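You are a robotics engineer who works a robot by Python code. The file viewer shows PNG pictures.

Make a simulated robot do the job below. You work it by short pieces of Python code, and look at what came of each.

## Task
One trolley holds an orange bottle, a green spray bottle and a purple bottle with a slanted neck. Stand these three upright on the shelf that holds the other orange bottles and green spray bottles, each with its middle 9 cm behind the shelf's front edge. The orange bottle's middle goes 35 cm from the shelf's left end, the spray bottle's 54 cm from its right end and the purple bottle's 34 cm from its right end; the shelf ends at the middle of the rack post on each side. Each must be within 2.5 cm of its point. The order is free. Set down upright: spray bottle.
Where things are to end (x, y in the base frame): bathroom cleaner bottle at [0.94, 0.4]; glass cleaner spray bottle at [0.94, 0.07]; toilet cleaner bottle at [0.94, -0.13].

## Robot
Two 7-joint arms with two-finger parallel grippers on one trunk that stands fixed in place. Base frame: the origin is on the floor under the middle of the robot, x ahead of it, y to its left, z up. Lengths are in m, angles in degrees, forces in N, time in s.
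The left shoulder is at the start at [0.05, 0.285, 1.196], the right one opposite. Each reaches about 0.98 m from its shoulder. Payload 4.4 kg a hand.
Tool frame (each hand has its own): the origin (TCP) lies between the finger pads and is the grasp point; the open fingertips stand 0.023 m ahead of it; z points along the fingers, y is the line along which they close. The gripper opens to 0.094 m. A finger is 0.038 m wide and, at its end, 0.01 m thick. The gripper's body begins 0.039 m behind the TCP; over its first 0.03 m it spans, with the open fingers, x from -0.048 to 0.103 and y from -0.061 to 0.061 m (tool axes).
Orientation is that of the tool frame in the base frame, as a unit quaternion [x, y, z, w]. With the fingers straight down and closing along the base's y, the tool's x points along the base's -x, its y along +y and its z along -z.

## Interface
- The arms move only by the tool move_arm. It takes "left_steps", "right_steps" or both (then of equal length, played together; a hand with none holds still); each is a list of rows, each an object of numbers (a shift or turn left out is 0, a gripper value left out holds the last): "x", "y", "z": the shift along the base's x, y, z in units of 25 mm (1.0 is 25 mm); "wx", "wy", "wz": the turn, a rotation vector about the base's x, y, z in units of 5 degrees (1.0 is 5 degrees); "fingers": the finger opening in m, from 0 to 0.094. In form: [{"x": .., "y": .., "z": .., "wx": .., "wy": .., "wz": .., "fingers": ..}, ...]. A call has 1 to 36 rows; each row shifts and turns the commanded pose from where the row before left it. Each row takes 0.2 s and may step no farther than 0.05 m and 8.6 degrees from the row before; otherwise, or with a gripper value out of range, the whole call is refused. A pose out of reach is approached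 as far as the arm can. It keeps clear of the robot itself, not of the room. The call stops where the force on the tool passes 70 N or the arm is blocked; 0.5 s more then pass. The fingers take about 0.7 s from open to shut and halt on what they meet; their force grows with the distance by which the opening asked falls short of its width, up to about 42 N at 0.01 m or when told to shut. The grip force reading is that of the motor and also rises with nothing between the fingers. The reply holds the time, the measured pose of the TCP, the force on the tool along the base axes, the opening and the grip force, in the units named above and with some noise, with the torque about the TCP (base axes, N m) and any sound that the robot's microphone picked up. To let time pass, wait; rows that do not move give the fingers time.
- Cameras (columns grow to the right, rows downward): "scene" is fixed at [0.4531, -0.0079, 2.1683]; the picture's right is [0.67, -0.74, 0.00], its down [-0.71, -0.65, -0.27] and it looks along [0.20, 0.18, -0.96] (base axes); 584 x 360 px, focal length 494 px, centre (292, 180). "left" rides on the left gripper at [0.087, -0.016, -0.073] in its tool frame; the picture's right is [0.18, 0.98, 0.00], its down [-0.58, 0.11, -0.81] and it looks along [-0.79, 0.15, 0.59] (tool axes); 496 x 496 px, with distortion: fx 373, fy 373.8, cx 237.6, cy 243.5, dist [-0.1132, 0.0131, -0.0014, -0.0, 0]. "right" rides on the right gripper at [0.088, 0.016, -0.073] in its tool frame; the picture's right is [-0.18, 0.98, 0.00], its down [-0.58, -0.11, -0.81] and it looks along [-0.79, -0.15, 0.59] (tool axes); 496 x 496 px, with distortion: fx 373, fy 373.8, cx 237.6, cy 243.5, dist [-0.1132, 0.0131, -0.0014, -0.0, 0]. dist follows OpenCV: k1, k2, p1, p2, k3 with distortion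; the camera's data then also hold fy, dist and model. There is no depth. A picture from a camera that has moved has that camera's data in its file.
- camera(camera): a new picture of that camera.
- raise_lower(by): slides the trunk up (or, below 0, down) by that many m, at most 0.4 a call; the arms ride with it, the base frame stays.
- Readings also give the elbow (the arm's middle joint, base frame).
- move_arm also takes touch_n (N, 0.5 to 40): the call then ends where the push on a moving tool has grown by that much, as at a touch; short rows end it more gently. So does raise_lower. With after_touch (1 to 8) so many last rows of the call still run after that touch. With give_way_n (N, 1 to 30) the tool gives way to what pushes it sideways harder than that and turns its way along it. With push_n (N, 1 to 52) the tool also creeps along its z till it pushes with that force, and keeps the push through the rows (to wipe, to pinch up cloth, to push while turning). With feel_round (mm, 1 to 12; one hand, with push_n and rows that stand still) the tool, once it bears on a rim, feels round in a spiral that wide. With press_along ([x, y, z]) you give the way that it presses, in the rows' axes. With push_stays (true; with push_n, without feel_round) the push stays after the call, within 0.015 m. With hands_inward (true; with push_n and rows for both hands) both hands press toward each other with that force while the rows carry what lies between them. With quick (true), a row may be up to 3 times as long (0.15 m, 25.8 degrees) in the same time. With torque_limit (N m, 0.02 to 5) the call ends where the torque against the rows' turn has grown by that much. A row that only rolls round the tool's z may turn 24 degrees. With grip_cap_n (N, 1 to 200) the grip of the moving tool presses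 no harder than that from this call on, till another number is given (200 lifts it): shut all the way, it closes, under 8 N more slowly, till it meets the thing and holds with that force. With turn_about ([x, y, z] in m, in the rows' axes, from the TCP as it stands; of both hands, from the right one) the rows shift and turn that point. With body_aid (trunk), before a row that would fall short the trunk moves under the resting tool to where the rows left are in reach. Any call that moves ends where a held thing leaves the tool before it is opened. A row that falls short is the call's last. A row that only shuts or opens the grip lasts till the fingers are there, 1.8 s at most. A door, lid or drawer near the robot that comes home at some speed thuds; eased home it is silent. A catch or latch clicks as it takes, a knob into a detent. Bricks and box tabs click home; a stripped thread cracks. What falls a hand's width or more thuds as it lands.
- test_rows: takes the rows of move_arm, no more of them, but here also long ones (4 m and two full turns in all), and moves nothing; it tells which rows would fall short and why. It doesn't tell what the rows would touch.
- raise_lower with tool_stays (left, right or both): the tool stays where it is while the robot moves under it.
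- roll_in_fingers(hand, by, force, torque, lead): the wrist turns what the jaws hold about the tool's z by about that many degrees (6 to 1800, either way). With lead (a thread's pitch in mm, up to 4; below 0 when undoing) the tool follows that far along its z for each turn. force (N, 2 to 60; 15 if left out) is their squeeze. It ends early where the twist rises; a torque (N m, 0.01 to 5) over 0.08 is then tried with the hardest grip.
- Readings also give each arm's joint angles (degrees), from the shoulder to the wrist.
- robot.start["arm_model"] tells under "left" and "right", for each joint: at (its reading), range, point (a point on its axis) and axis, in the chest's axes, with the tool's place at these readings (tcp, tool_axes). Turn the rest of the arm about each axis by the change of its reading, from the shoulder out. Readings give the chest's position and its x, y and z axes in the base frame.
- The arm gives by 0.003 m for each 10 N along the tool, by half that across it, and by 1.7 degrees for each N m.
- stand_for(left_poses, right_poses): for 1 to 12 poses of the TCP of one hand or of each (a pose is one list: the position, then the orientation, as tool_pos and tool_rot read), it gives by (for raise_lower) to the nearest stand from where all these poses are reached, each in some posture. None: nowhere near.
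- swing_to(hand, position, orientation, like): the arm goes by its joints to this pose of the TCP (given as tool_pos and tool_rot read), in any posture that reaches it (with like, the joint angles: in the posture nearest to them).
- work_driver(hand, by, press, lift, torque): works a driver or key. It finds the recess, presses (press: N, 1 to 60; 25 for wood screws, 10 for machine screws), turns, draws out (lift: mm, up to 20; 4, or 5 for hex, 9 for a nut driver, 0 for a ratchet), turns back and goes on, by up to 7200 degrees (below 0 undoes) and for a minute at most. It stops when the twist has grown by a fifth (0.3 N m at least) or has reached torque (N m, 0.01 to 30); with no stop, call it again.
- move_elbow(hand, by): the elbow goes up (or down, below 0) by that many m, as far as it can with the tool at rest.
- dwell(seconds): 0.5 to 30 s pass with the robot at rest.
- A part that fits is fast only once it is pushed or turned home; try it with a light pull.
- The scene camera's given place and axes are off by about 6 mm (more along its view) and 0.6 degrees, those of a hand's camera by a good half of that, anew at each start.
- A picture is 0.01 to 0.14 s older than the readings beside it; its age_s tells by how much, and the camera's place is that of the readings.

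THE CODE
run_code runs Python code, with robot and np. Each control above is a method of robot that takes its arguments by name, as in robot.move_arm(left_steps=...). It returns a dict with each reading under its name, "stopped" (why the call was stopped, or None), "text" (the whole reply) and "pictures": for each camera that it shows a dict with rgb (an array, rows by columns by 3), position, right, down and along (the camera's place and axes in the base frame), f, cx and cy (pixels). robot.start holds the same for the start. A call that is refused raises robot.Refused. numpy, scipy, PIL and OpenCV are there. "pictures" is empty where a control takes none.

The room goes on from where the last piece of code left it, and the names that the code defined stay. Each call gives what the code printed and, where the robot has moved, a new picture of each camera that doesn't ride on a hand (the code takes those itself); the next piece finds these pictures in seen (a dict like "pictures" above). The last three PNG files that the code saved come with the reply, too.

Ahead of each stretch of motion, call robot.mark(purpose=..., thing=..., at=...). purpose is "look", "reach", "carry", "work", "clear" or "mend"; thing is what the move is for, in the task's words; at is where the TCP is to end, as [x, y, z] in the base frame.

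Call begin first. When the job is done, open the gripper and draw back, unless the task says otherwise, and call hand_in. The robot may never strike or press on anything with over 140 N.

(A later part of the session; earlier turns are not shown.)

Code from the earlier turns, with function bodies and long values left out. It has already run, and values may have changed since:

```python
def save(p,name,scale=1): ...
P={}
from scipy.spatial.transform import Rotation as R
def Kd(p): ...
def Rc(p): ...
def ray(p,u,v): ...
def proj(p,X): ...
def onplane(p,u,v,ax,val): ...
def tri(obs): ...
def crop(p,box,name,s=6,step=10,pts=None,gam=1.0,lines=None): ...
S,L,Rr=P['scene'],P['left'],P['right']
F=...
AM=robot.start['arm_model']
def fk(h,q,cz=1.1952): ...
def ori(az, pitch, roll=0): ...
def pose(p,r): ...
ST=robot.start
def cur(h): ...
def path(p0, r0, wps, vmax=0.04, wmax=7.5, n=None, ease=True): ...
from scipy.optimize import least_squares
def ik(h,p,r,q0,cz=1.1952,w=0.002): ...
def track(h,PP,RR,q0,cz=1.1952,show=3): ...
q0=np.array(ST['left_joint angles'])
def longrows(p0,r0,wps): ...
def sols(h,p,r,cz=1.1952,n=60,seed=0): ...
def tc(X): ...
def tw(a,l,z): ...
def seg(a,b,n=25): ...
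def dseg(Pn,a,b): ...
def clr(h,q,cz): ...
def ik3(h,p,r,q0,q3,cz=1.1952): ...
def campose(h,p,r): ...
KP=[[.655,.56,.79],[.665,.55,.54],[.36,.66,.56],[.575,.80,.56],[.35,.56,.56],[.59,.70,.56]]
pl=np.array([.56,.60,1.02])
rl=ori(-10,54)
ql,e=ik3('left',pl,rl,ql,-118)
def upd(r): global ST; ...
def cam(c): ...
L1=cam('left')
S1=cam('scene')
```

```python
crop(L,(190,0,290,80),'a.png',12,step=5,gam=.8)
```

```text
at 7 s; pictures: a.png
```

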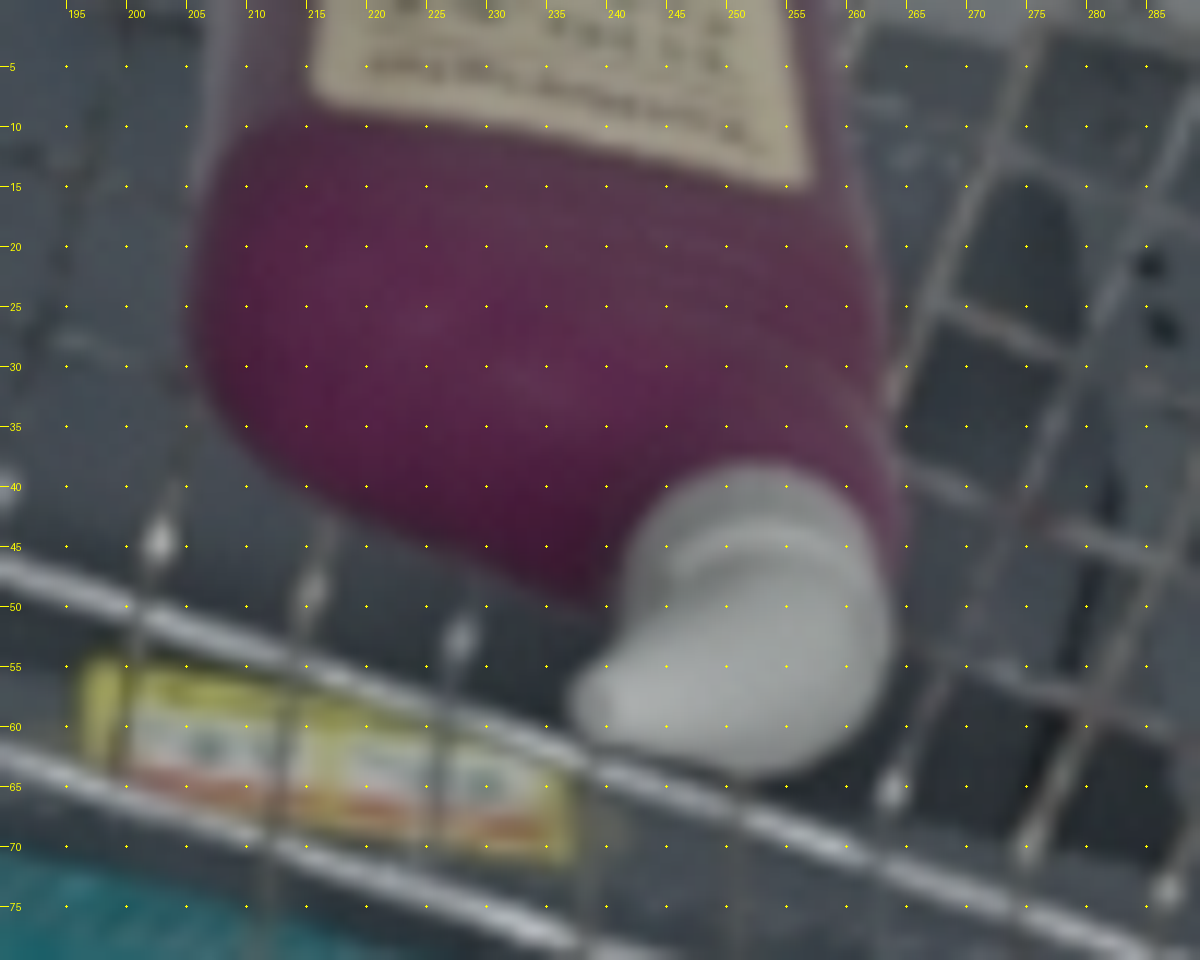

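```python
def corr(p,c,v):
    q=dict(p);M=Rc(p);M2=M@R.from_rotvec(v[3:]).as_matrix()
    q['position']=np.array(p['position'])+M@v[:3];q['right'],q['down'],q['along']=M2.T;return q
IM={'S':(S,'scene'),'L':(L,'left'),'L1':(L1,'left'),'R':(Rr,'right')}
OB={k:{'S':a,'L':b} for k,(a,b) in F.items() if k in('redR_front_end','redR_side_end','redL_front_end','redL_side_end','stain','tag yellow top left','white top left','orange bathtub')}
OB.update({'noz':{'L':(238.5,58.5),'L1':(274,36)},'labL':{'L':(256.5,15),'L1':(227,78)},'labR':{'L':(216,8),'L1':(282,79)},
'flL':{'L':(354,20),'L1':(72,78),'S':(166,116)},'flR':{'L1':(290,106),'S':(220,171)},'ynoz':{'L1':(176,114),'S':(179,148.5)},'trig':{'L1':(196.5,152),'S':(174,164)},
'tail':{'L1':(134,155),'S':(156,147.5)},'win':{'L1':(225.5,254),'S':(148,201)},'tub':{'L1':(161,246),'S':(132.5,178.5)},'collar':{'L1':(169,161),'S':(163,158.5)},
'tagA':{'S':(420,273),'R':(164.5,76.5)},'tagB':{'S':(443,293),'R':(128.5,82)},'bag1':{'S':(431,271),'R':(157,96.5)},'bag2':{'S':(477,304),'R':(92.5,117)},'bag3':{'S':(407,250),'R':(200,89)},'bag4':{'S':(337,196),'R':(328.5,60.5),},'bag5':{'S':(302.5,161),'R':(408,56.5),'L':(45,48)}})
CAL={c:np.zeros(6) for c in('scene','left','right')}
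def bundle():
    ks=list(OB);X0=np.array([tri([(IM[i][0],*uv) for i,uv in OB[k].items()])[0] for k in ks])
    def f(v):
        cal=dict(zip(CAL,v[:18].reshape(3,6)));X=v[18:].reshape(-1,3);r=[]
        cs={i:corr(p,c,cal[c]) for i,(p,c) in IM.items()}
        for k,x in zip(ks,X):
            for i,uv in OB[k].items(): r+=list((proj(cs[i],x)[0]-uv)/.8)
        for c,s in(('scene',1),('left',.55),('right',.55)): r+=list(cal[c]/(s*np.array([.004,.004,.007,.007,.007,.007])))
        return np.array(r)
    s=least_squares(f,np.concatenate([np.zeros(18),X0.ravel()]),loss='soft_l1')
    for c,v in zip(CAL,s.x[:18].reshape(3,6)): CAL[c]=v;print(c,v[:3],np.degrees(v[3:]))
    X=dict(zip(ks,s.x[18:].reshape(-1,3)))
    for k in ks: print(k,X[k],[np.linalg.norm(proj(corr(*IM[i],CAL[IM[i][1]]),X[k])[0]-uv).round(1).item() for i,uv in OB[k].items()])
    return X
X=bundle()
```

```text
scene [-0.0016  0.0014 -0.0007] [-0.1381 -0.0874  0.2308]
left [0.0004 0.0007 0.0008] [-0.0283  0.1981 -0.1663]
right [-0.0007 -0.001  -0.0004] [ 0.1445 -0.0737 -0.0483]
redR_front_end [0.7906 0.5236 0.8602] [0.4, 0.2]
redR_side_end [0.7237 0.4421 0.8629] [0.6, 0.2]
redL_front_end [0.8093 0.6636 0.867 ] [0.2, 0.1]
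redL_side_end [0.7753 0.7589 0.8624] [0.3, 0.2]
stain [0.921  0.3679 0.9511] [0.2, 0.1]
tag yellow top left [0.8488 0.4593 0.9506] [0.5, 0.3]
white top left [0.849  0.5124 0.9273] [0.4, 0.2]
orange bathtub [0.9603 0.5318 1.0132] [0.0, 0.0]
noz [0.6523 0.5464 0.8208] [0.6, 0.3]
labL [0.6342 0.5729 0.7013] [0.1, 0.1]
labR [0.6329 0.5123 0.7043] [2.7, 0.8]
flL [0.6576 0.7814 0.5524] [0.5, 0.1, 0.9]
flR [0.6068 0.4868 0.6374] [0.5, 8.7]
ynoz [0.5997 0.634  0.609 ] [0.3, 0.8]
trig [0.549  0.6094 0.6059] [0.1, 0.3]
tail [0.5488 0.6938 0.6095] [0.1, 0.2]
win [0.4048 0.5756 0.6236] [0.1, 0.2]
tub [0.4231 0.6665 0.6253] [0.1, 0.2]
collar [0.5387 0.6474 0.6112] [0.2, 0.6]
tagA [ 0.8488 -0.2381  0.4375] [0.2, 0.1]
tagB [ 0.8548 -0.3407  0.4152] [0.5, 0.3]
bag1 [ 0.8649 -0.254   0.4956] [0.3, 0.2]
bag2 [ 0.8792 -0.4282  0.5052] [0.1, 0.1]
bag3 [ 0.868  -0.1504  0.4917] [0.0, 0.0]
bag4 [0.8558 0.1476 0.4803] [0.4, 0.3]
bag5 [0.7382 0.2358 0.7187] [26.7, 0.3, 1.4]
at 7 s; pictures: none, as the robot has not moved
```

```python
for k in('flR','bag5'): OB.pop(k)
X=bundle()
Sc,Lc,L1c=[corr(*IM[i],CAL[IM[i][1]]) for i in('S','L','L1')]
print('cap centre',tri([(Lc,252.3,51),(L1c,242,43)]))
for z in(.72,.74,.76):
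    print(z,'L1',[onplane(L1c,*q,2,z) for q in[(213,55),(302,52),(258,26),(256,78)]])
print('L sides',[onplane(Lc,*q,0,.655) for q in[(207,5),(205.5,27),(212,39.5),(259,5),(262,20),(265,42)]])
print('cap',[onplane(L1c,*q,2,.79) for q in[(222.5,43),(261,45),(242,63.5),(243,22)]])
za=.61
print('orange edges',[onplane(L1c,*q,2,za) for q in[(90,217),(120,255),(154,293),(132,179),(165,227),(197,267),(178,286)]])
print('green edges L',[onplane(L1c,*q,2,za) for q in[(166,175),(175,198),(181,219),(188,241),(200,265),(218,290)]])
print('green edges R',[onplane(L1c,*q,2,za) for q in[(183,165),(199,185),(218,202),(236,218),(252,241),(267,267)]])
print('green base/top',onplane(L1c,246,285,2,za),onplane(L1c,148,121,2,za))
print('rim right',[onplane(L1c,*q,2,.863) for q in[(438,5),(432,100),(426,190)]])
```

```text
scene [0.0004 0.0021 0.0009] [-0.0749 -0.1034  0.1405]
left [0.0007 0.0007 0.0018] [ 0.0604  0.1246 -0.0965]
right [-0.0001 -0.0002 -0.0009] [ 0.0536 -0.0366 -0.0034]
redR_front_end [0.7923 0.5236 0.8572] [0.6, 0.3]
redR_side_end [0.7252 0.4418 0.8597] [0.8, 0.3]
redL_front_end [0.811  0.664  0.8642] [0.3, 0.2]
redL_side_end [0.7769 0.7595 0.8599] [0.3, 0.2]
stain [0.9227 0.3673 0.9487] [0.2, 0.1]
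tag yellow top left [0.8504 0.459  0.9481] [0.3, 0.2]
white top left [0.8507 0.5122 0.9248] [0.2, 0.1]
orange bathtub [0.962  0.5315 1.0111] [0.2, 0.1]
noz [0.6524 0.5462 0.82  ] [0.8, 0.4]
labL [0.6347 0.5728 0.6994] [0.1, 0.1]
labR [0.6334 0.5118 0.7019] [2.4, 0.8]
flL [0.6591 0.7827 0.5471] [0.6, 0.1, 0.8]
ynoz [0.6004 0.634  0.6074] [0.2, 0.5]
trig [0.5497 0.6094 0.6041] [0.0, 0.1]
tail [0.5496 0.6939 0.6076] [0.0, 0.1]
win [0.4055 0.5757 0.6221] [0.1, 0.2]
tub [0.4238 0.6666 0.624 ] [0.1, 0.1]
collar [0.5394 0.6474 0.6097] [0.1, 0.3]
tagA [ 0.8521 -0.238   0.4357] [0.1, 0.1]
tagB [ 0.858  -0.3407  0.4135] [0.5, 0.3]
bag1 [ 0.868  -0.2539  0.4943] [0.3, 0.2]
bag2 [ 0.8821 -0.4281  0.5045] [0.0, 0.0]
bag3 [ 0.871  -0.15    0.4906] [0.1, 0.1]
bag4 [0.8572 0.1483 0.4825] [0.1, 0.1]
cap centre (array([0.6533, 0.5673, 0.7871]), [0.0006, 0.0006])
0.72 L1 [array([0.6551, 0.5882, 0.72  ]), array([0.6581, 0.4953, 0.72  ]), array([0.6829, 0.5415, 0.72  ]), array([0.6321, 0.5443, 0.72  ])]
0.74 L1 [array([0.6519, 0.5893, 0.74  ]), array([0.6546, 0.501 , 0.74  ]), array([0.6783, 0.5449, 0.74  ]), array([0.63  , 0.5476, 0.74  ])]
0.76 L1 [array([0.6486, 0.5905, 0.76  ]), array([0.6512, 0.5066, 0.76  ]), array([0.6737, 0.5483, 0.76  ]), array([0.6278, 0.5509, 0.76  ])]
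L sides [array([0.655 , 0.4938, 0.6427]), array([0.655 , 0.4964, 0.7307]), array([0.655 , 0.5082, 0.7693]), array([0.655 , 0.5859, 0.5956]), array([0.655 , 0.5885, 0.6614]), array([0.655 , 0.5894, 0.7442])]
cap [array([0.6532, 0.5838, 0.79  ]), array([0.6515, 0.551 , 0.79  ]), array([0.6366, 0.5677, 0.79  ]), array([0.6699, 0.5661, 0.79  ])]
orange edges [array([0.4679, 0.7636, 0.61  ]), array([0.4092, 0.7285, 0.61  ]), array([0.3455, 0.6855, 0.61  ]), array([0.5177, 0.6994, 0.61  ]), array([0.4474, 0.6601, 0.61  ]), array([0.3833, 0.6182, 0.61  ]), array([0.3545, 0.6486, 0.61  ])]
green edges L [array([0.5209, 0.6528, 0.61  ]), array([0.4884, 0.6428, 0.61  ]), array([0.4578, 0.6365, 0.61  ]), array([0.4245, 0.6288, 0.61  ]), array([0.3862, 0.6136, 0.61  ]), array([0.3434, 0.5885, 0.61  ])]
green edges R [array([0.5334, 0.6287, 0.61  ]), array([0.505 , 0.6084, 0.61  ]), array([0.4796, 0.5829, 0.61  ]), array([0.455 , 0.5579, 0.61  ]), array([0.4188, 0.535 , 0.61  ]), array([0.3759, 0.5124, 0.61  ])]
green base/top [0.3485 0.5452 0.61  ] [0.5931 0.6712 0.61  ]
rim right [array([0.6693, 0.435 , 0.863 ]), array([0.6031, 0.4346, 0.863 ]), array([0.5351, 0.4319, 0.863 ])]
at 7 s; pictures: none, as the robot has not moved
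```

```python
print('cap near side',[onplane(Lc,252,v,0,.6372) for v in(30,38,44,46)])
CMD={'left':(pl.copy(),rl),'right':cur('right')}
def plan(h,wps,**k):
    return path(*CMD[h],wps,**k)
def go(h,wps,test=True,mv={},**k):
    rows,PP,RR=plan(h,wps,**k)
    if test:
        t=robot.test_rows(**{h+'_steps':rows})['text']
        if 'every row' not in t: print('NOT MOVED',t);return None
    r=robot.move_arm(**{h+'_steps':rows},**mv);upd(r)
    CMD[h]=(PP[-1].copy(),RR[-1]) if r['stopped'] is None else cur(h)
    return r
def camc(c): return corr(cam(c),c,CAL[c])
W=[([.635,.575,.95],ori(55,80),.075),([.654,.567,.875],ori(90,90),.075)]
rows,PP,RR=plan('left',W);print(len(rows));track('left',PP,RR,ST['left_joint angles'],1.204)
go('left',W)
L2=camc('left');crop(L2,(60,0,420,330),'a.png',4,step=10,gam=.8,pts=[X['noz'],[.6533,.5673,.787]])
```

```text
cap near side [array([0.6372, 0.5648, 0.7529]), array([0.6372, 0.564 , 0.7801]), array([0.6372, 0.5635, 0.7994]), array([0.6372, 0.5633, 0.8056])]
16
0 [0.56 0.6  1.02] [ 58.  89. -64. 104. -97.  48.   8.] 0.0 [0.08 0.7  1.2 ]
3 [0.58 0.59 1.01] [  60.   82.  -64.  102. -106.   59.   29.] 0.0 [0.12 0.7  1.17]
6 [0.61 0.58 0.99] [  62.   74.  -64.   96. -111.   72.   49.] 0.0 [0.17 0.68 1.15]
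9 [0.63 0.58 0.96] [  63.   67.  -65.   88. -112.   82.   66.] 0.0 [0.21 0.66 1.13]
12 [0.64 0.57 0.93] [  62.   62.  -65.   80. -109.   86.   83.] 0.0 [0.24 0.65 1.11]
15 [0.65 0.57 0.88] [  59.   58.  -64.   73. -106.   84.   99.] 0.0 [0.26 0.63 1.09]
16 [0.65 0.57 0.88] [  58.   57.  -64.   72. -105.   84.  102.] 0.0 [0.26 0.63 1.08]
stopped None t 10.6
left [0.6535 0.5667 0.8739] [ 0.707  0.707  0.    -0.003] F [0.6, 1.6, -0.4] M [0.01, 0.02, -0.02] w 0.075 0.0 
   q [57.8, 57.0, -61.9, 72.2, -106.3, 85.4, 101.6] elb [0.2593, 0.6265, 1.0753]
right [0.5106 0.0089 1.2144] [0. 1. 0. 0.] F [-0.4, -0.2, -0.6] M [0.0, 0.02, 0.02] w 0.0941 0.0 
   q [93.2, 12.8, -68.6, 96.6, -84.0, 111.6, -94.4] elb [0.4616, -0.3594, 1.2284]
chest [0.0001, 0.0001, 1.1984] []
at 11 s; pictures: scene, a.png
```

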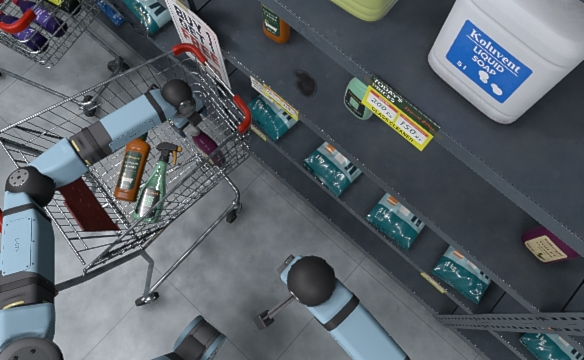

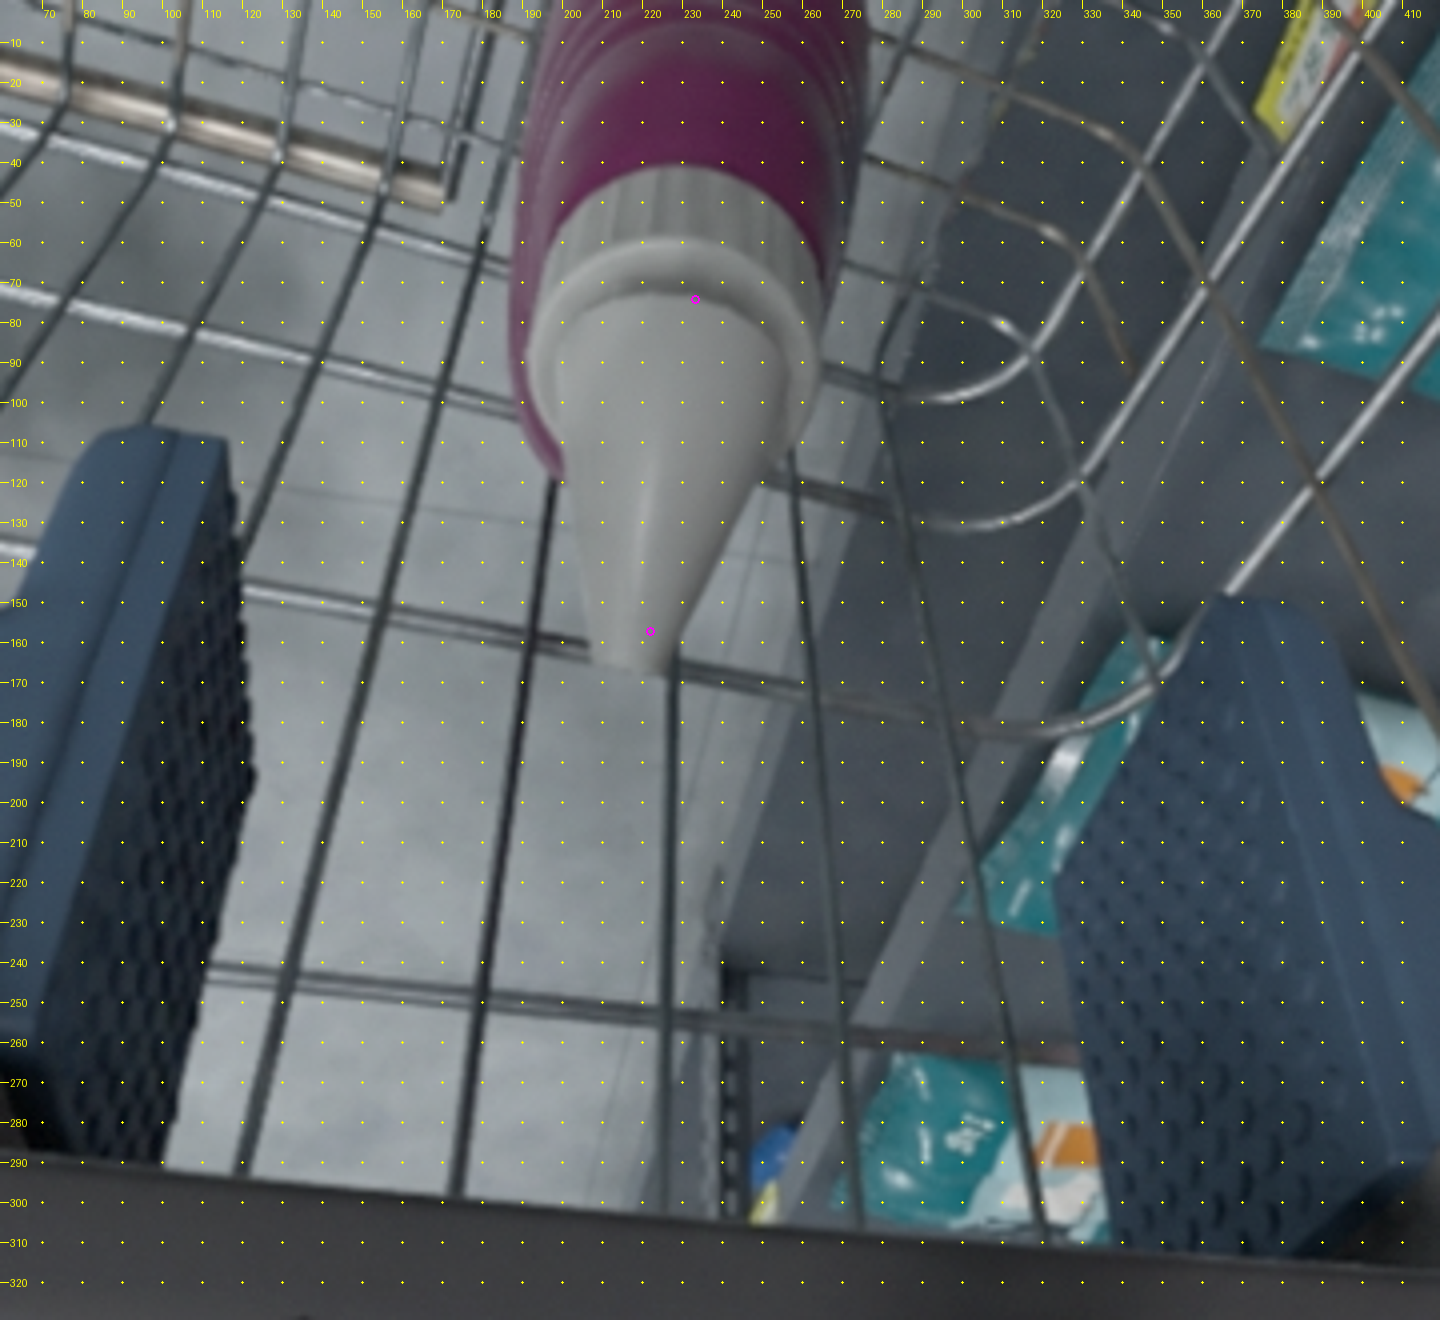

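```python
c,e=tri([(L2,227.5,91),(L1c,242,43),(Lc,252.3,53.5)]);print(c,e)
print('dia',np.linalg.norm(onplane(L2,191.5,90,2,c[2])-onplane(L2,263.5,92,2,c[2])))
print('near side',[onplane(L2,229,v,1,c[1]+.0168) for v in(41,59)])
print('tip',tri([(L2,217,167),(L1c,272,36),(Lc,240,58.5)]))
print('shoulder',[onplane(L2,*q,2,z) for z in(.76,.74) for q in[(187,80),(272,50),(190,30),(276,15)]])
```

```text
[0.6508 0.5674 0.8004] [0.0008, 0.0013, 0.0008]
dia 0.03084449204862868
near side [array([0.6485, 0.5842, 0.792 ]), array([0.6488, 0.5842, 0.8074])]
tip (array([0.6498, 0.5484, 0.8273]), [0.0012, 0.0015, 0.002])
shoulder [array([0.6318, 0.5451, 0.76  ]), array([0.6723, 0.5695, 0.76  ]), array([0.6308, 0.5719, 0.76  ]), array([0.6699, 0.5865, 0.76  ]), array([0.631 , 0.5334, 0.74  ]), array([0.6759, 0.5605, 0.74  ]), array([0.6299, 0.5632, 0.74  ]), array([0.6732, 0.5793, 0.74  ])]
at 11 s; pictures: none, as the robot has not moved
```

```python
robot.mark(purpose='reach',thing='purple bottle',at=[.651,.565,.797])
rows,PP,RR=plan('left',[([.6515,.5652,.797],ori(90,90),.06)],vmax=.02)
rows+=[{'fingers':0.0}]
r=robot.move_arm(left_steps=rows);upd(r);CMD['left']=(PP[-1],RR[-1])
L3=camc('left');crop(L3,(60,0,420,330),'a.png',3,step=20,gam=.8)
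```

```text
stopped None t 12.6
left [0.6506 0.5653 0.7963] [ 0.707  0.707 -0.001  0.001] F [0.6, 0.1, -0.3] M [0.01, 0.07, 0.03] w 0.0336 42.3 
   q [52.8, 54.1, -63.0, 67.1, -107.6, 78.1, 99.9] elb [0.2636, 0.615, 1.0488]
right [0.5104 0.0089 1.2144] [0. 1. 0. 0.] F [-0.3, 0.7, -0.3] M [0.01, -0.01, -0.01] w 0.0941 0.1 
   q [93.2, 12.8, -68.6, 96.6, -84.0, 111.6, -94.4] elb [0.4616, -0.3594, 1.2284]
chest [-0.0001, 0.0001, 1.1984] []
at 13 s; pictures: scene, a.png
```

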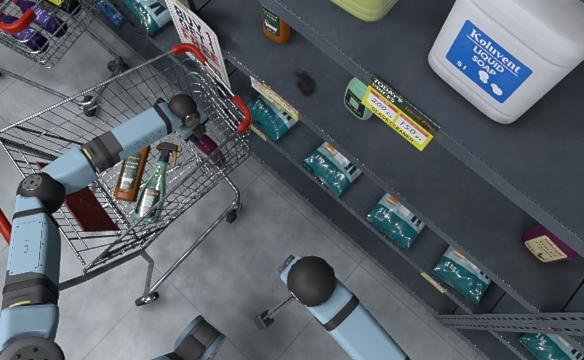

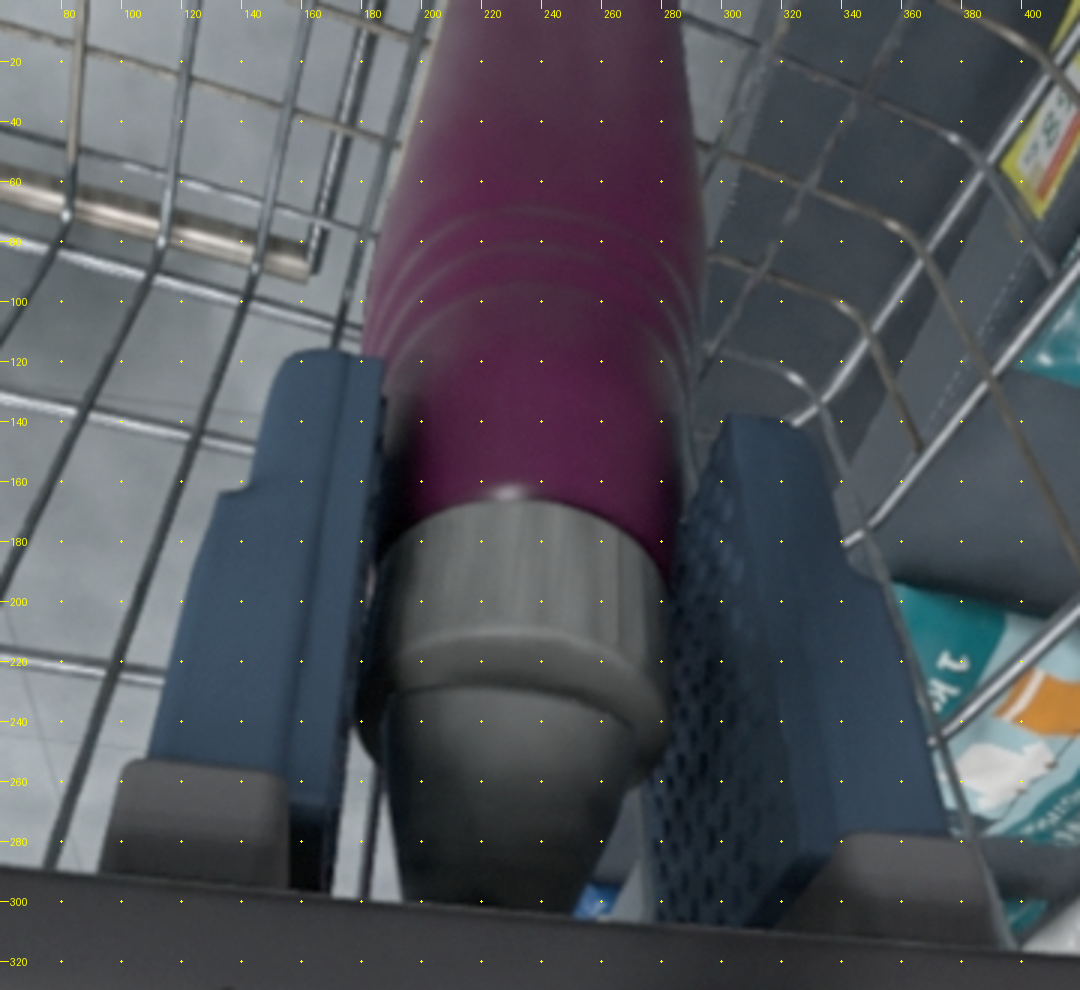

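```python
AZ=35;dv=np.array([np.cos(np.radians(AZ)),np.sin(np.radians(AZ)),0])
HL=np.array([.64,.15,1.17]);BC=HL-0.023*dv;pre=BC-0.125*dv;pre[2]=1.05
print(BC,pre)
rowsR,PR,RRr=plan('right',[([.50,.02,1.15],ori(95,60)),(pre,ori(AZ,0))]);print(len(rowsR));track('right',PR,RRr,ST['right_joint angles'],1.198,show=4)
rowsL,PL,RL=plan('left',[([.65,.568,.98],ori(90,90)),([.645,.56,1.14],ori(85,90))],vmax=.033);print(len(rowsL))
print(robot.test_rows(right_steps=rowsR)['text'])
print(robot.test_rows(left_steps=longrows(*CMD['left'],[([.645,.56,1.14],ori(85,90)),(HL,ori(AZ,90))]))['text'])
print(robot.test_rows(right_steps=longrows(*CMD['right'],[([.50,.02,1.15],ori(95,60)),(pre,ori(AZ,0)),(pre+.11*dv,ori(AZ,0)),([.76,-.11,1.06],ori(8,0)),([.928,-.13,1.05],ori(5,0)),([.928,-.13,1.03],ori(5,0))]))['text'])
```

```text
[0.6212 0.1368 1.17  ] [0.5188 0.0651 1.05  ]
24
0 [0.51 0.01 1.21] [ 93.  13. -69.  97. -84. 112. -94.] 0.0 [ 0.46 -0.36  1.23]
4 [0.5  0.01 1.2 ] [ 89.  15. -67.  98. -80. 106. -69.] 0.0 [ 0.46 -0.38  1.2 ]
8 [0.5  0.01 1.18] [ 85.  18. -65. 102. -81.  96. -42.] 0.0 [ 0.45 -0.4   1.17]
12 [0.5  0.02 1.15] [ 80.  21. -65. 107. -87.  85. -14.] 0.0 [ 0.44 -0.42  1.14]
16 [0.5  0.03 1.12] [  69.   26.  -63.  118. -112.   66.    7.] 0.0 [ 0.41 -0.45  1.07]
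20 [0.51 0.05 1.09] [  51.   22.  -60.  123. -155.   57.   28.] 0.0 [ 0.36 -0.43  0.95]
24 [0.52 0.07 1.05] [   1.  -22.  -26.  119. -163.   42.  -32.] 0.173 [ 0.07 -0.12  0.81]
12
every row is in reach
every row is in reach
every row is in reach
at 13 s; pictures: scene
```

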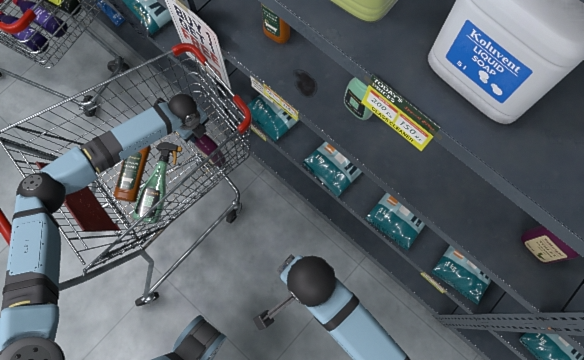

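```python
for nm,p,r in [('pre',pre,ori(AZ,0)),('grasp',pre+.11*dv,ori(AZ,0)),('front',[.76,-.11,1.06],ori(8,0)),('place',[.928,-.13,1.035],ori(5,0))]:
    print(nm)
    for q3 in(-30,-60,-90):
        for seed in([60,20,q3,110,-150,50,30],[60,20,q3,110,150,50,0],[60,20,q3,110,-20,-50,-120],[60,20,q3,110,-20,-50,140]):
            q,e=ik3('right',np.array(p),r,np.array(seed,float),q3,1.198)
            if e<.002 and abs(q[2]-q3)<2: print('  ',q.round(0),fk('right',q,1.198)[2][3].round(2))
```

```text
pre
   [  3. -19. -30. 119.   4. -43. 162.] [ 0.09 -0.14  0.81]
   [ 35.  14. -60. 119. 161.  50.  50.] [ 0.3  -0.37  0.87]
   [  35.   14.  -60.  119.  -19.  -50. -130.] [ 0.3  -0.37  0.87]
   [ 66.  23. -90. 119. 158.  61.  87.] [ 0.41 -0.43  1.04]
   [ 66.  23. -90. 119. -22. -61. -93.] [ 0.41 -0.43  1.04]
grasp
   [ 17. -21. -29. 101.   1. -36. 171.] [ 0.18 -0.13  0.83]
   [ 43.   6. -60. 101. 163.  43.  53.] [ 0.35 -0.31  0.9 ]
   [  43.    6.  -60.  101.  -17.  -43. -127.] [ 0.35 -0.31  0.9 ]
   [ 71.  13. -90. 101. 160.  53.  91.] [ 0.44 -0.36  1.06]
   [ 71.  13. -90. 101. -20. -53. -89.] [ 0.44 -0.36  1.06]
front
   [ 36.   8. -30.  94. 161.  41.  38.] [ 0.31 -0.33  0.87]
   [  36.    8.  -30.   94.  -19.  -41. -142.] [ 0.31 -0.33  0.87]
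   [ 54.  25. -60.  94. 160.  50.  73.] [ 0.37 -0.45  0.98]
   [  54.   25.  -60.   94.  -20.  -50. -107.] [ 0.37 -0.45  0.98]
   [ 76.  31. -90.  94. -17. -57. -83.] [ 0.41 -0.48  1.11]
place
   [ 54.   2. -30.  54. 149.  22.  54.] [ 0.4  -0.29  0.97]
   [  54.    2.  -30.   54.  -31.  -22. -126.] [ 0.4  -0.29  0.97]
   [ 64.  12. -60.  54. 151.  29.  84.] [ 0.43 -0.36  1.03]
   [ 64.  12. -60.  54. -29. -29. -96.] [ 0.43 -0.36  1.03]
   [ 77.  16. -90.  54. 158.  36. 107.] [ 0.45 -0.38  1.11]
   [ 77.  16. -90.  54. -22. -36. -73.] [ 0.45 -0.38  1.11]
at 13 s; pictures: none, as the robot has not moved
```

```python
def torows(PP,RR,fingers=None):
    rows=[]
    for i in range(len(PP)-1):
        dp=(PP[i+1]-PP[i])/.025;dr=(RR[i+1]*RR[i].inv()).as_rotvec(degrees=True)/5
        row=dict(zip(['x','y','z','wx','wy','wz'],map(float,list(dp)+list(dr))))
        if fingers is not None: row['fingers']=fingers
        rows.append(row)
    return rows
def jpath(h,qa,qb,A,B,N,cz):
    w=np.ones(N);w[0]=.6;w[-1]=.5;s=np.concatenate([[0],np.cumsum(w)])/w.sum()
    T=[fk(h,qa+(qb-qa)*u,cz) for u in s];Ps=np.array([t[0] for t in T]);Rs=[R.from_matrix(t[1]) for t in T]
    ea=(A[1]*Rs[0].inv()).as_rotvec();eb=(B[1]*Rs[-1].inv()).as_rotvec()
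    Ps=Ps+np.outer(1-s,A[0]-Ps[0])+np.outer(s,B[0]-Ps[-1])
    return Ps,[R.from_rotvec(ea*(1-u)+eb*u)*r for u,r in zip(s,Rs)]
qa=np.array(ST['right_joint angles']);qb,e=ik3('right',pre,ori(AZ,0),np.array([66,23,-85,119,-22,-61,-93.]),-85,1.198);print(qb,e)
PR,RRr=jpath('right',qa,qb,CMD['right'],(pre,ori(AZ,0)),26,1.198)
rowsR=torows(PR,RRr)
print(PR[::3].round(2),max(np.linalg.norm([r['wx'],r['wy'],r['wz']])*5 for r in rowsR),max(np.linalg.norm([r['x'],r['y'],r['z']])*.025 for r in rowsR))
t=robot.test_rows(right_steps=rowsR+longrows(pre,ori(AZ,0),[(pre+.11*dv,ori(AZ,0)),([.76,-.11,1.06],ori(8,0)),([.928,-.13,1.05],ori(5,0)),([.928,-.13,1.03],ori(5,0))]))['text'];print(t)
if 'every row' in t:
    robot.mark(purpose='carry',thing='purple bottle',at=HL.tolist())
    r=robot.move_arm(left_steps=rowsL,right_steps=rowsR[:12]);upd(r);CMD['left']=(PL[-1],RL[-1]);CMD['right']=(PR[12],RRr[12])
    L4=camc('left');crop(L4,(60,0,420,330),'a.png',3,step=20,gam=.8)
    R4=camc('right');save(R4,'b.png',2)
```

```text
[ 61.0772  22.3093 -85.0003 119.4434 -22.1309 -59.5005 -98.4824] 5.670090933917054e-08
[[0.51 0.01 1.21]
 [0.49 0.05 1.18]
 [0.46 0.1  1.17]
 [0.44 0.13 1.17]
 [0.43 0.15 1.18]
 [0.44 0.15 1.18]
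 [0.47 0.15 1.17]
 [0.5  0.12 1.13]
 [0.52 0.09 1.08]] 7.3848271990409975 0.025523440118055893
every row is in reach
stopped None t 15.6
left [0.6464 0.5599 1.1394] [ 0.735  0.678  0.003 -0.001] F [0.8, 0.5, -5.3] M [0.12, 0.04, 0.04] w 0.0336 42.2 
   q [81.2, 59.9, -61.2, 77.8, -99.6, 109.4, 100.3] elb [0.2761, 0.6382, 1.1697]
right [0.4331 0.1493 1.1762] [ 0.108  0.767  0.561 -0.293] F [-1.3, 0.0, 0.1] M [-0.02, -0.02, 0.0] w 0.0941 0.1 
   q [61.6, 10.0, -57.7, 107.0, -77.1, 50.1, -84.9] elb [0.4218, -0.3403, 1.0087]
chest [0.0009, 0.001, 1.1952] []
at 16 s; pictures: scene, a.png, b.png
```

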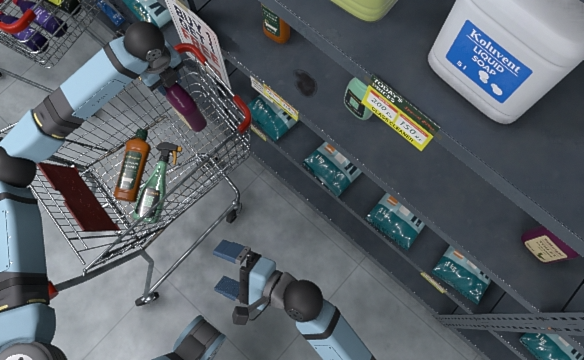

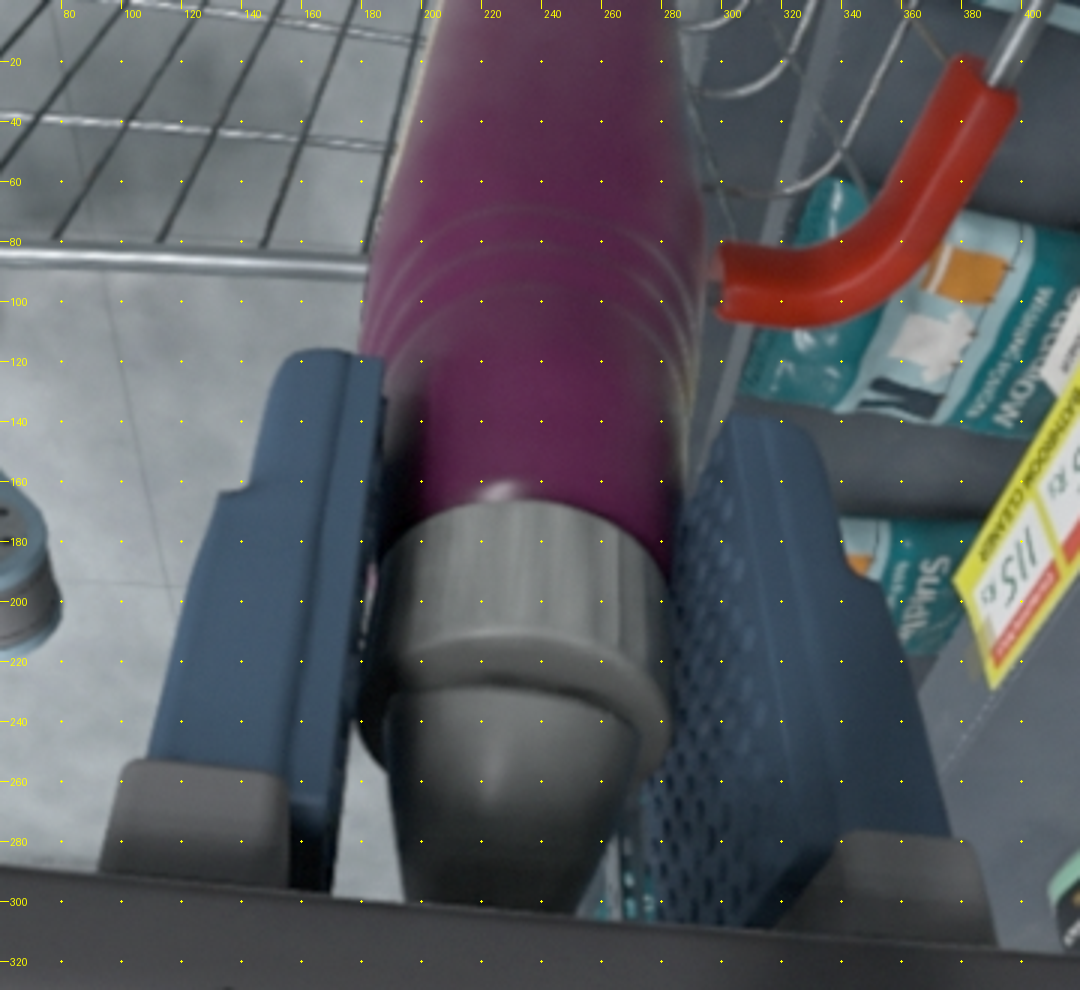

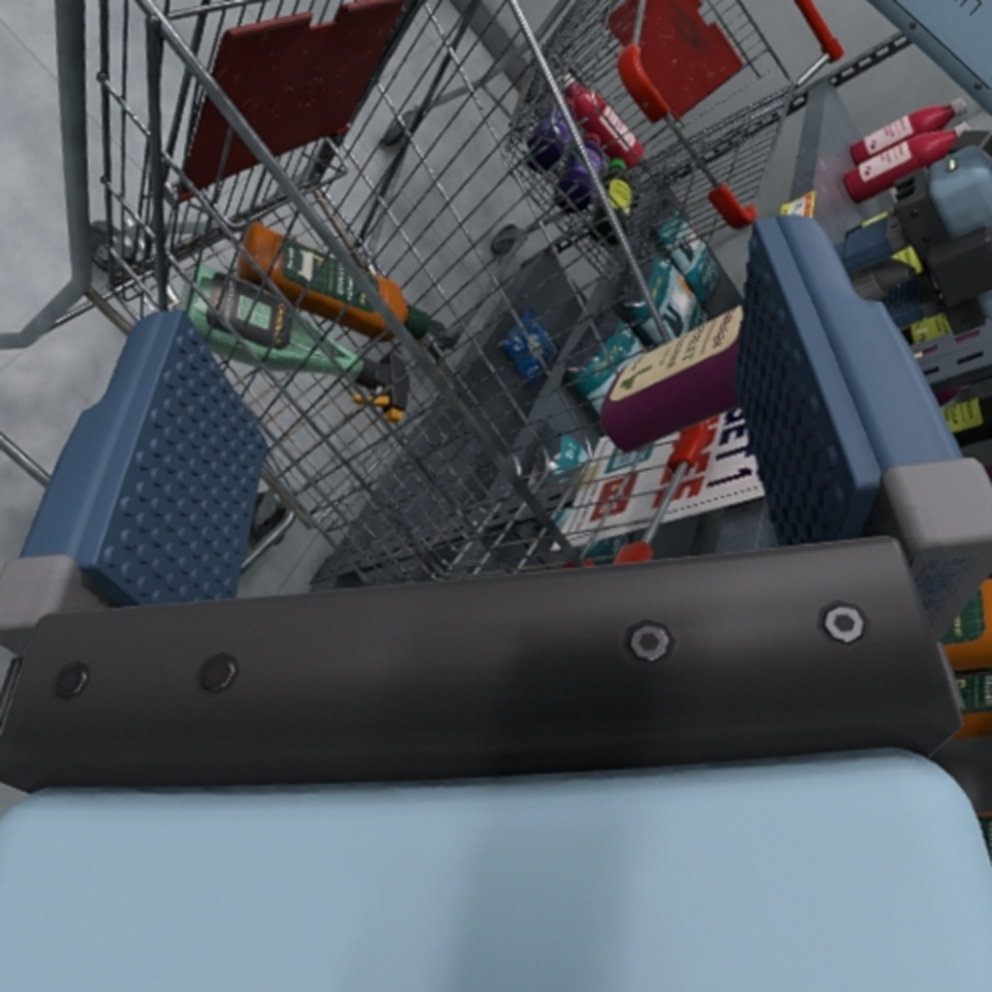

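```python
qb,e=ik3('right',pre,ori(AZ,0),qb,-75,1.195);print(qb)
qa=np.array(ST['right_joint angles']);print([fk('right',qa+(qb-qa)*u)[0].round(2) for u in(.25,.5,.75)])
robot.mark(purpose='reach',thing='purple bottle',at=pre.tolist())
upd(robot.swing_to(hand='right',position=pre.tolist(),orientation=ori(AZ,0).as_quat().tolist(),like=qb.tolist()));CMD['right']=(pre.copy(),ori(AZ,0))
robot.mark(purpose='carry',thing='purple bottle',at=HL.tolist())
go('left',[([.655,.33,1.165],ori(55,90)),(HL,ori(AZ,90))],vmax=.035)
R5=camc('right');crop(R5,(60,0,440,330),'a.png',4,step=10,gam=.8)
S5=camc('scene');crop(S5,(200,120,380,300),'b.png',6,gam=.8)
```

```text
[  51.1665   20.5937  -75.0009  119.6063  -21.1494  -55.9717 -109.7492]
[array([0.43, 0.15, 1.2 ]), array([0.46, 0.14, 1.19]), array([0.5 , 0.11, 1.14])]
stopped None t 19.4
left [0.6463 0.5597 1.139 ] [ 0.739  0.674 -0.001 -0.002] F [0.2, 0.5, -6.3] M [0.16, 0.05, 0.03] w 0.0336 41.9 
   q [81.1, 59.8, -61.3, 77.6, -99.4, 109.6, 99.8] elb [0.2767, 0.642, 1.172]
right [0.5184 0.0653 1.05  ] [ 0.673  0.214  0.674 -0.215] F [0.7, -0.4, -0.3] M [-0.01, -0.01, 0.0] w 0.0941 0.0 
   q [79.0, 21.3, -102.3, 119.6, -21.4, -65.7, -80.2] elb [0.442, -0.4232, 1.1196]
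chest [0.0002, 0.0002, 1.1965] []
stopped None t 23.0
left [0.6394 0.1491 1.1707] [0.953 0.304 0.003 0.001] F [0.1, 0.3, -6.0] M [0.1, -0.05, -0.01] w 0.0334 42.5 
   q [98.1, 29.5, -82.2, 87.4, -83.6, 101.9, 94.3] elb [0.4201, 0.4755, 1.2478]
right [0.5181 0.0654 1.0501] [ 0.674  0.213  0.675 -0.214] F [0.8, 0.1, -0.7] M [-0.01, -0.03, -0.05] w 0.0941 0.0 
   q [79.4, 21.2, -101.9, 119.8, -20.4, -66.2, -80.7] elb [0.4389, -0.4194, 1.1152]
chest [0.0, -0.0015, 1.1917] []
at 23 s; pictures: scene, a.png, b.png
```

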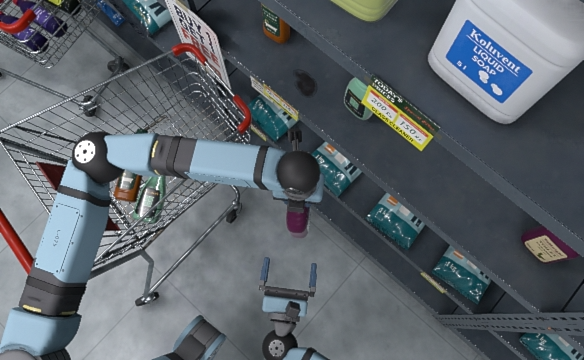

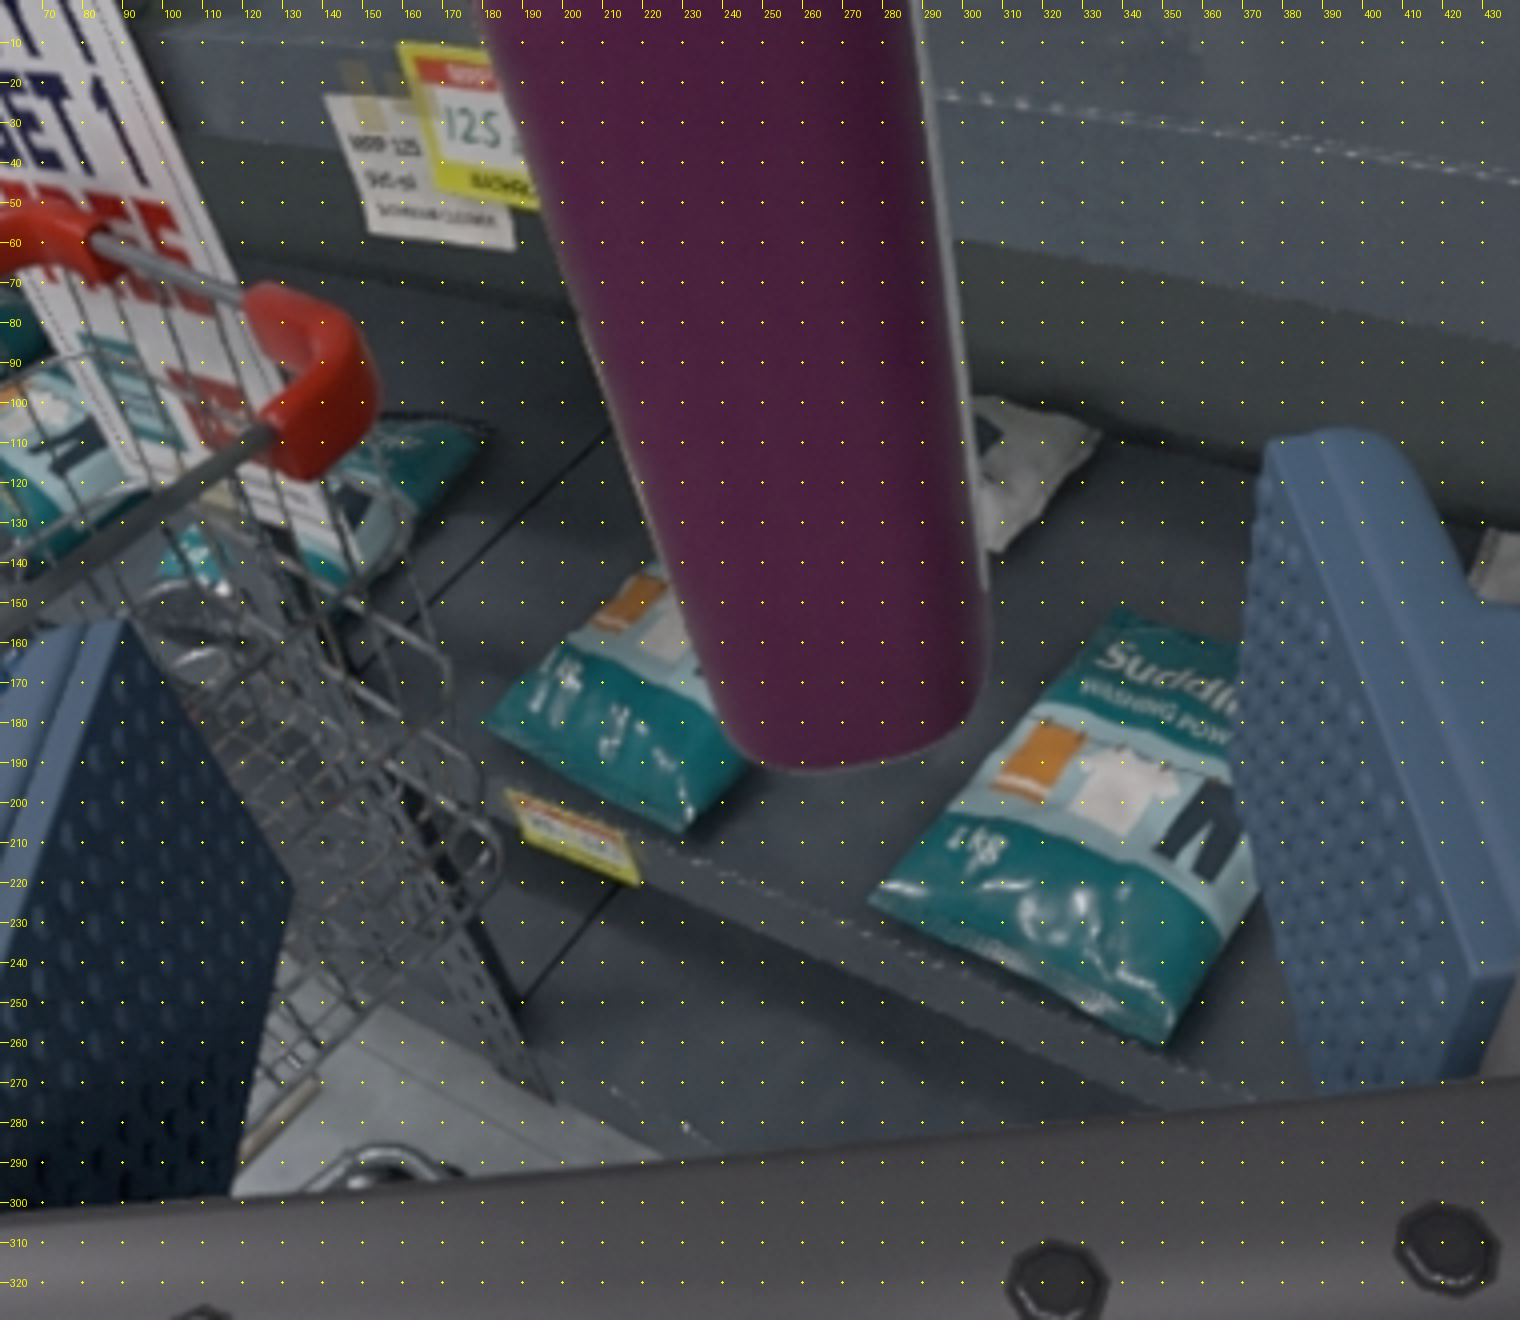

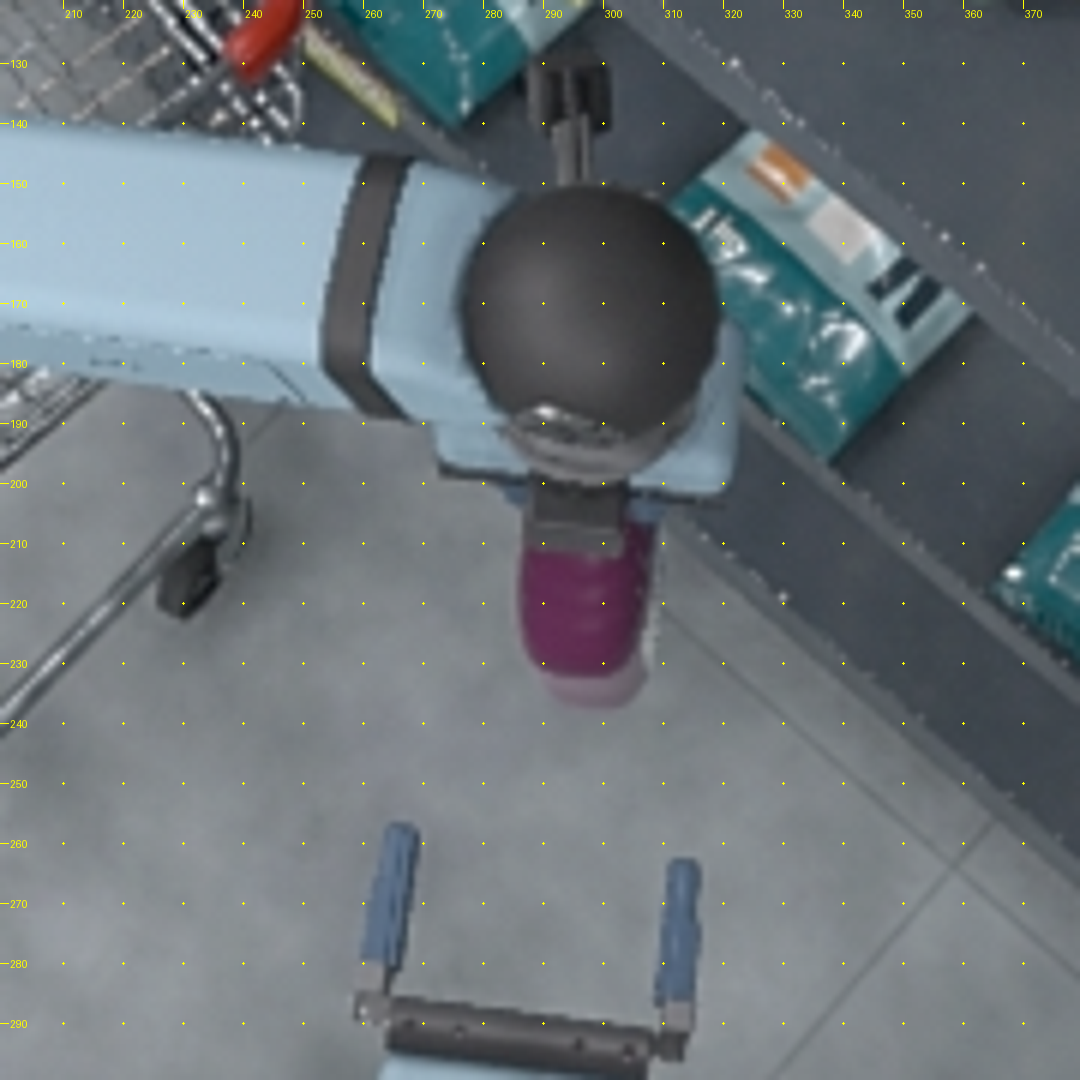

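```python
lv=np.array([-dv[1],dv[0],0])
def onpl(p,u,v,P0,n):
    o,w=ray(p,u,v);return o+w*((P0-o)@n)/(w@n)
def loc(X): return np.array([(X-BC)@dv,(X-BC)@lv,X[2]])
for q in[(183,20),(289,20),(204,80),(298,80),(225,140),(306,140)]: print(q,loc(onpl(R5,*q,BC,dv)))
print('base near',loc(onpl(R5,270,191,BC-.044*dv,dv)),loc(tri([(R5,270,191),(S5,299,237)])[0]),tri([(R5,270,191),(S5,299,237)])[1])
print('shoulder near',[loc(onplane(S5,297,232,2,z)) for z in(1.08,1.1,1.12)])
print('scene sides',[loc(onplane(S5,*q,2,1.09)) for q in[(286,218),(307.5,218)]])
print('tcp check',proj(S5,[np.array(ST['right_tool_pos'])+dv*.023+lv*s*.052 for s in(1,-1)]))
```

```text
(183, 20) [0.     0.0254 1.066 ]
(289, 20) [ 0.     -0.0273  1.056 ]
(204, 80) [0.     0.0233 1.0314]
(298, 80) [ 0.     -0.0295  1.0217]
(225, 140) [0.     0.0204 0.9875]
(306, 140) [ 0.     -0.0318  0.9779]
base near [-0.044  -0.0058  0.98  ] [-0.0362 -0.0097  0.9723] [0.0044, 0.0044]
shoulder near [array([-0.0422, -0.0092,  1.08  ]), array([-0.0455, -0.0094,  1.1   ]), array([-0.0488, -0.0097,  1.12  ])]
scene sides [array([-0.0158,  0.0186,  1.09  ]), array([-0.01  , -0.0286,  1.09  ])]
tcp check [[266.3962 257.2685]
 [312.4139 262.9462]]
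at 23 s; pictures: none, as the robot has not moved
```

```python
G=BC-.0125*dv-.002*lv;G[2]=1.055
robot.mark(purpose='reach',thing='purple bottle',at=G.tolist())
rows,PP,RR=plan('right',[(G,ori(AZ,0,-2.5),.08)],vmax=.022)
rows+=[{'fingers':0.0}]
r=robot.move_arm(right_steps=rows);upd(r);CMD['right']=(PP[-1],RR[-1])
R6=camc('right');crop(R6,(0,0,496,330),'a.png',3,step=20,gam=.8)
L6=camc('left');crop(L6,(0,0,496,330),'b.png',3,step=20,gam=.8)
```

```text
stopped None t 26.2
left [0.6391 0.1494 1.1702] [0.954 0.301 0.001 0.   ] F [-0.7, 1.7, -5.0] M [0.03, 0.01, -0.14] w 0.0333 42.2 
   q [98.0, 29.5, -82.2, 87.5, -83.6, 101.9, 94.1] elb [0.4196, 0.474, 1.2454]
right [0.6117 0.1269 1.0547] [ 0.672  0.223  0.678 -0.2  ] F [0.7, -2.1, 0.1] M [0.23, 0.08, 0.06] w 0.0481 41.4 
   q [82.1, 12.7, -100.7, 101.1, -17.2, -56.0, -79.2] elb [0.4633, -0.3569, 1.1319]
chest [0.0, -0.0016, 1.1918] []
at 26 s; pictures: scene, a.png, b.png
```

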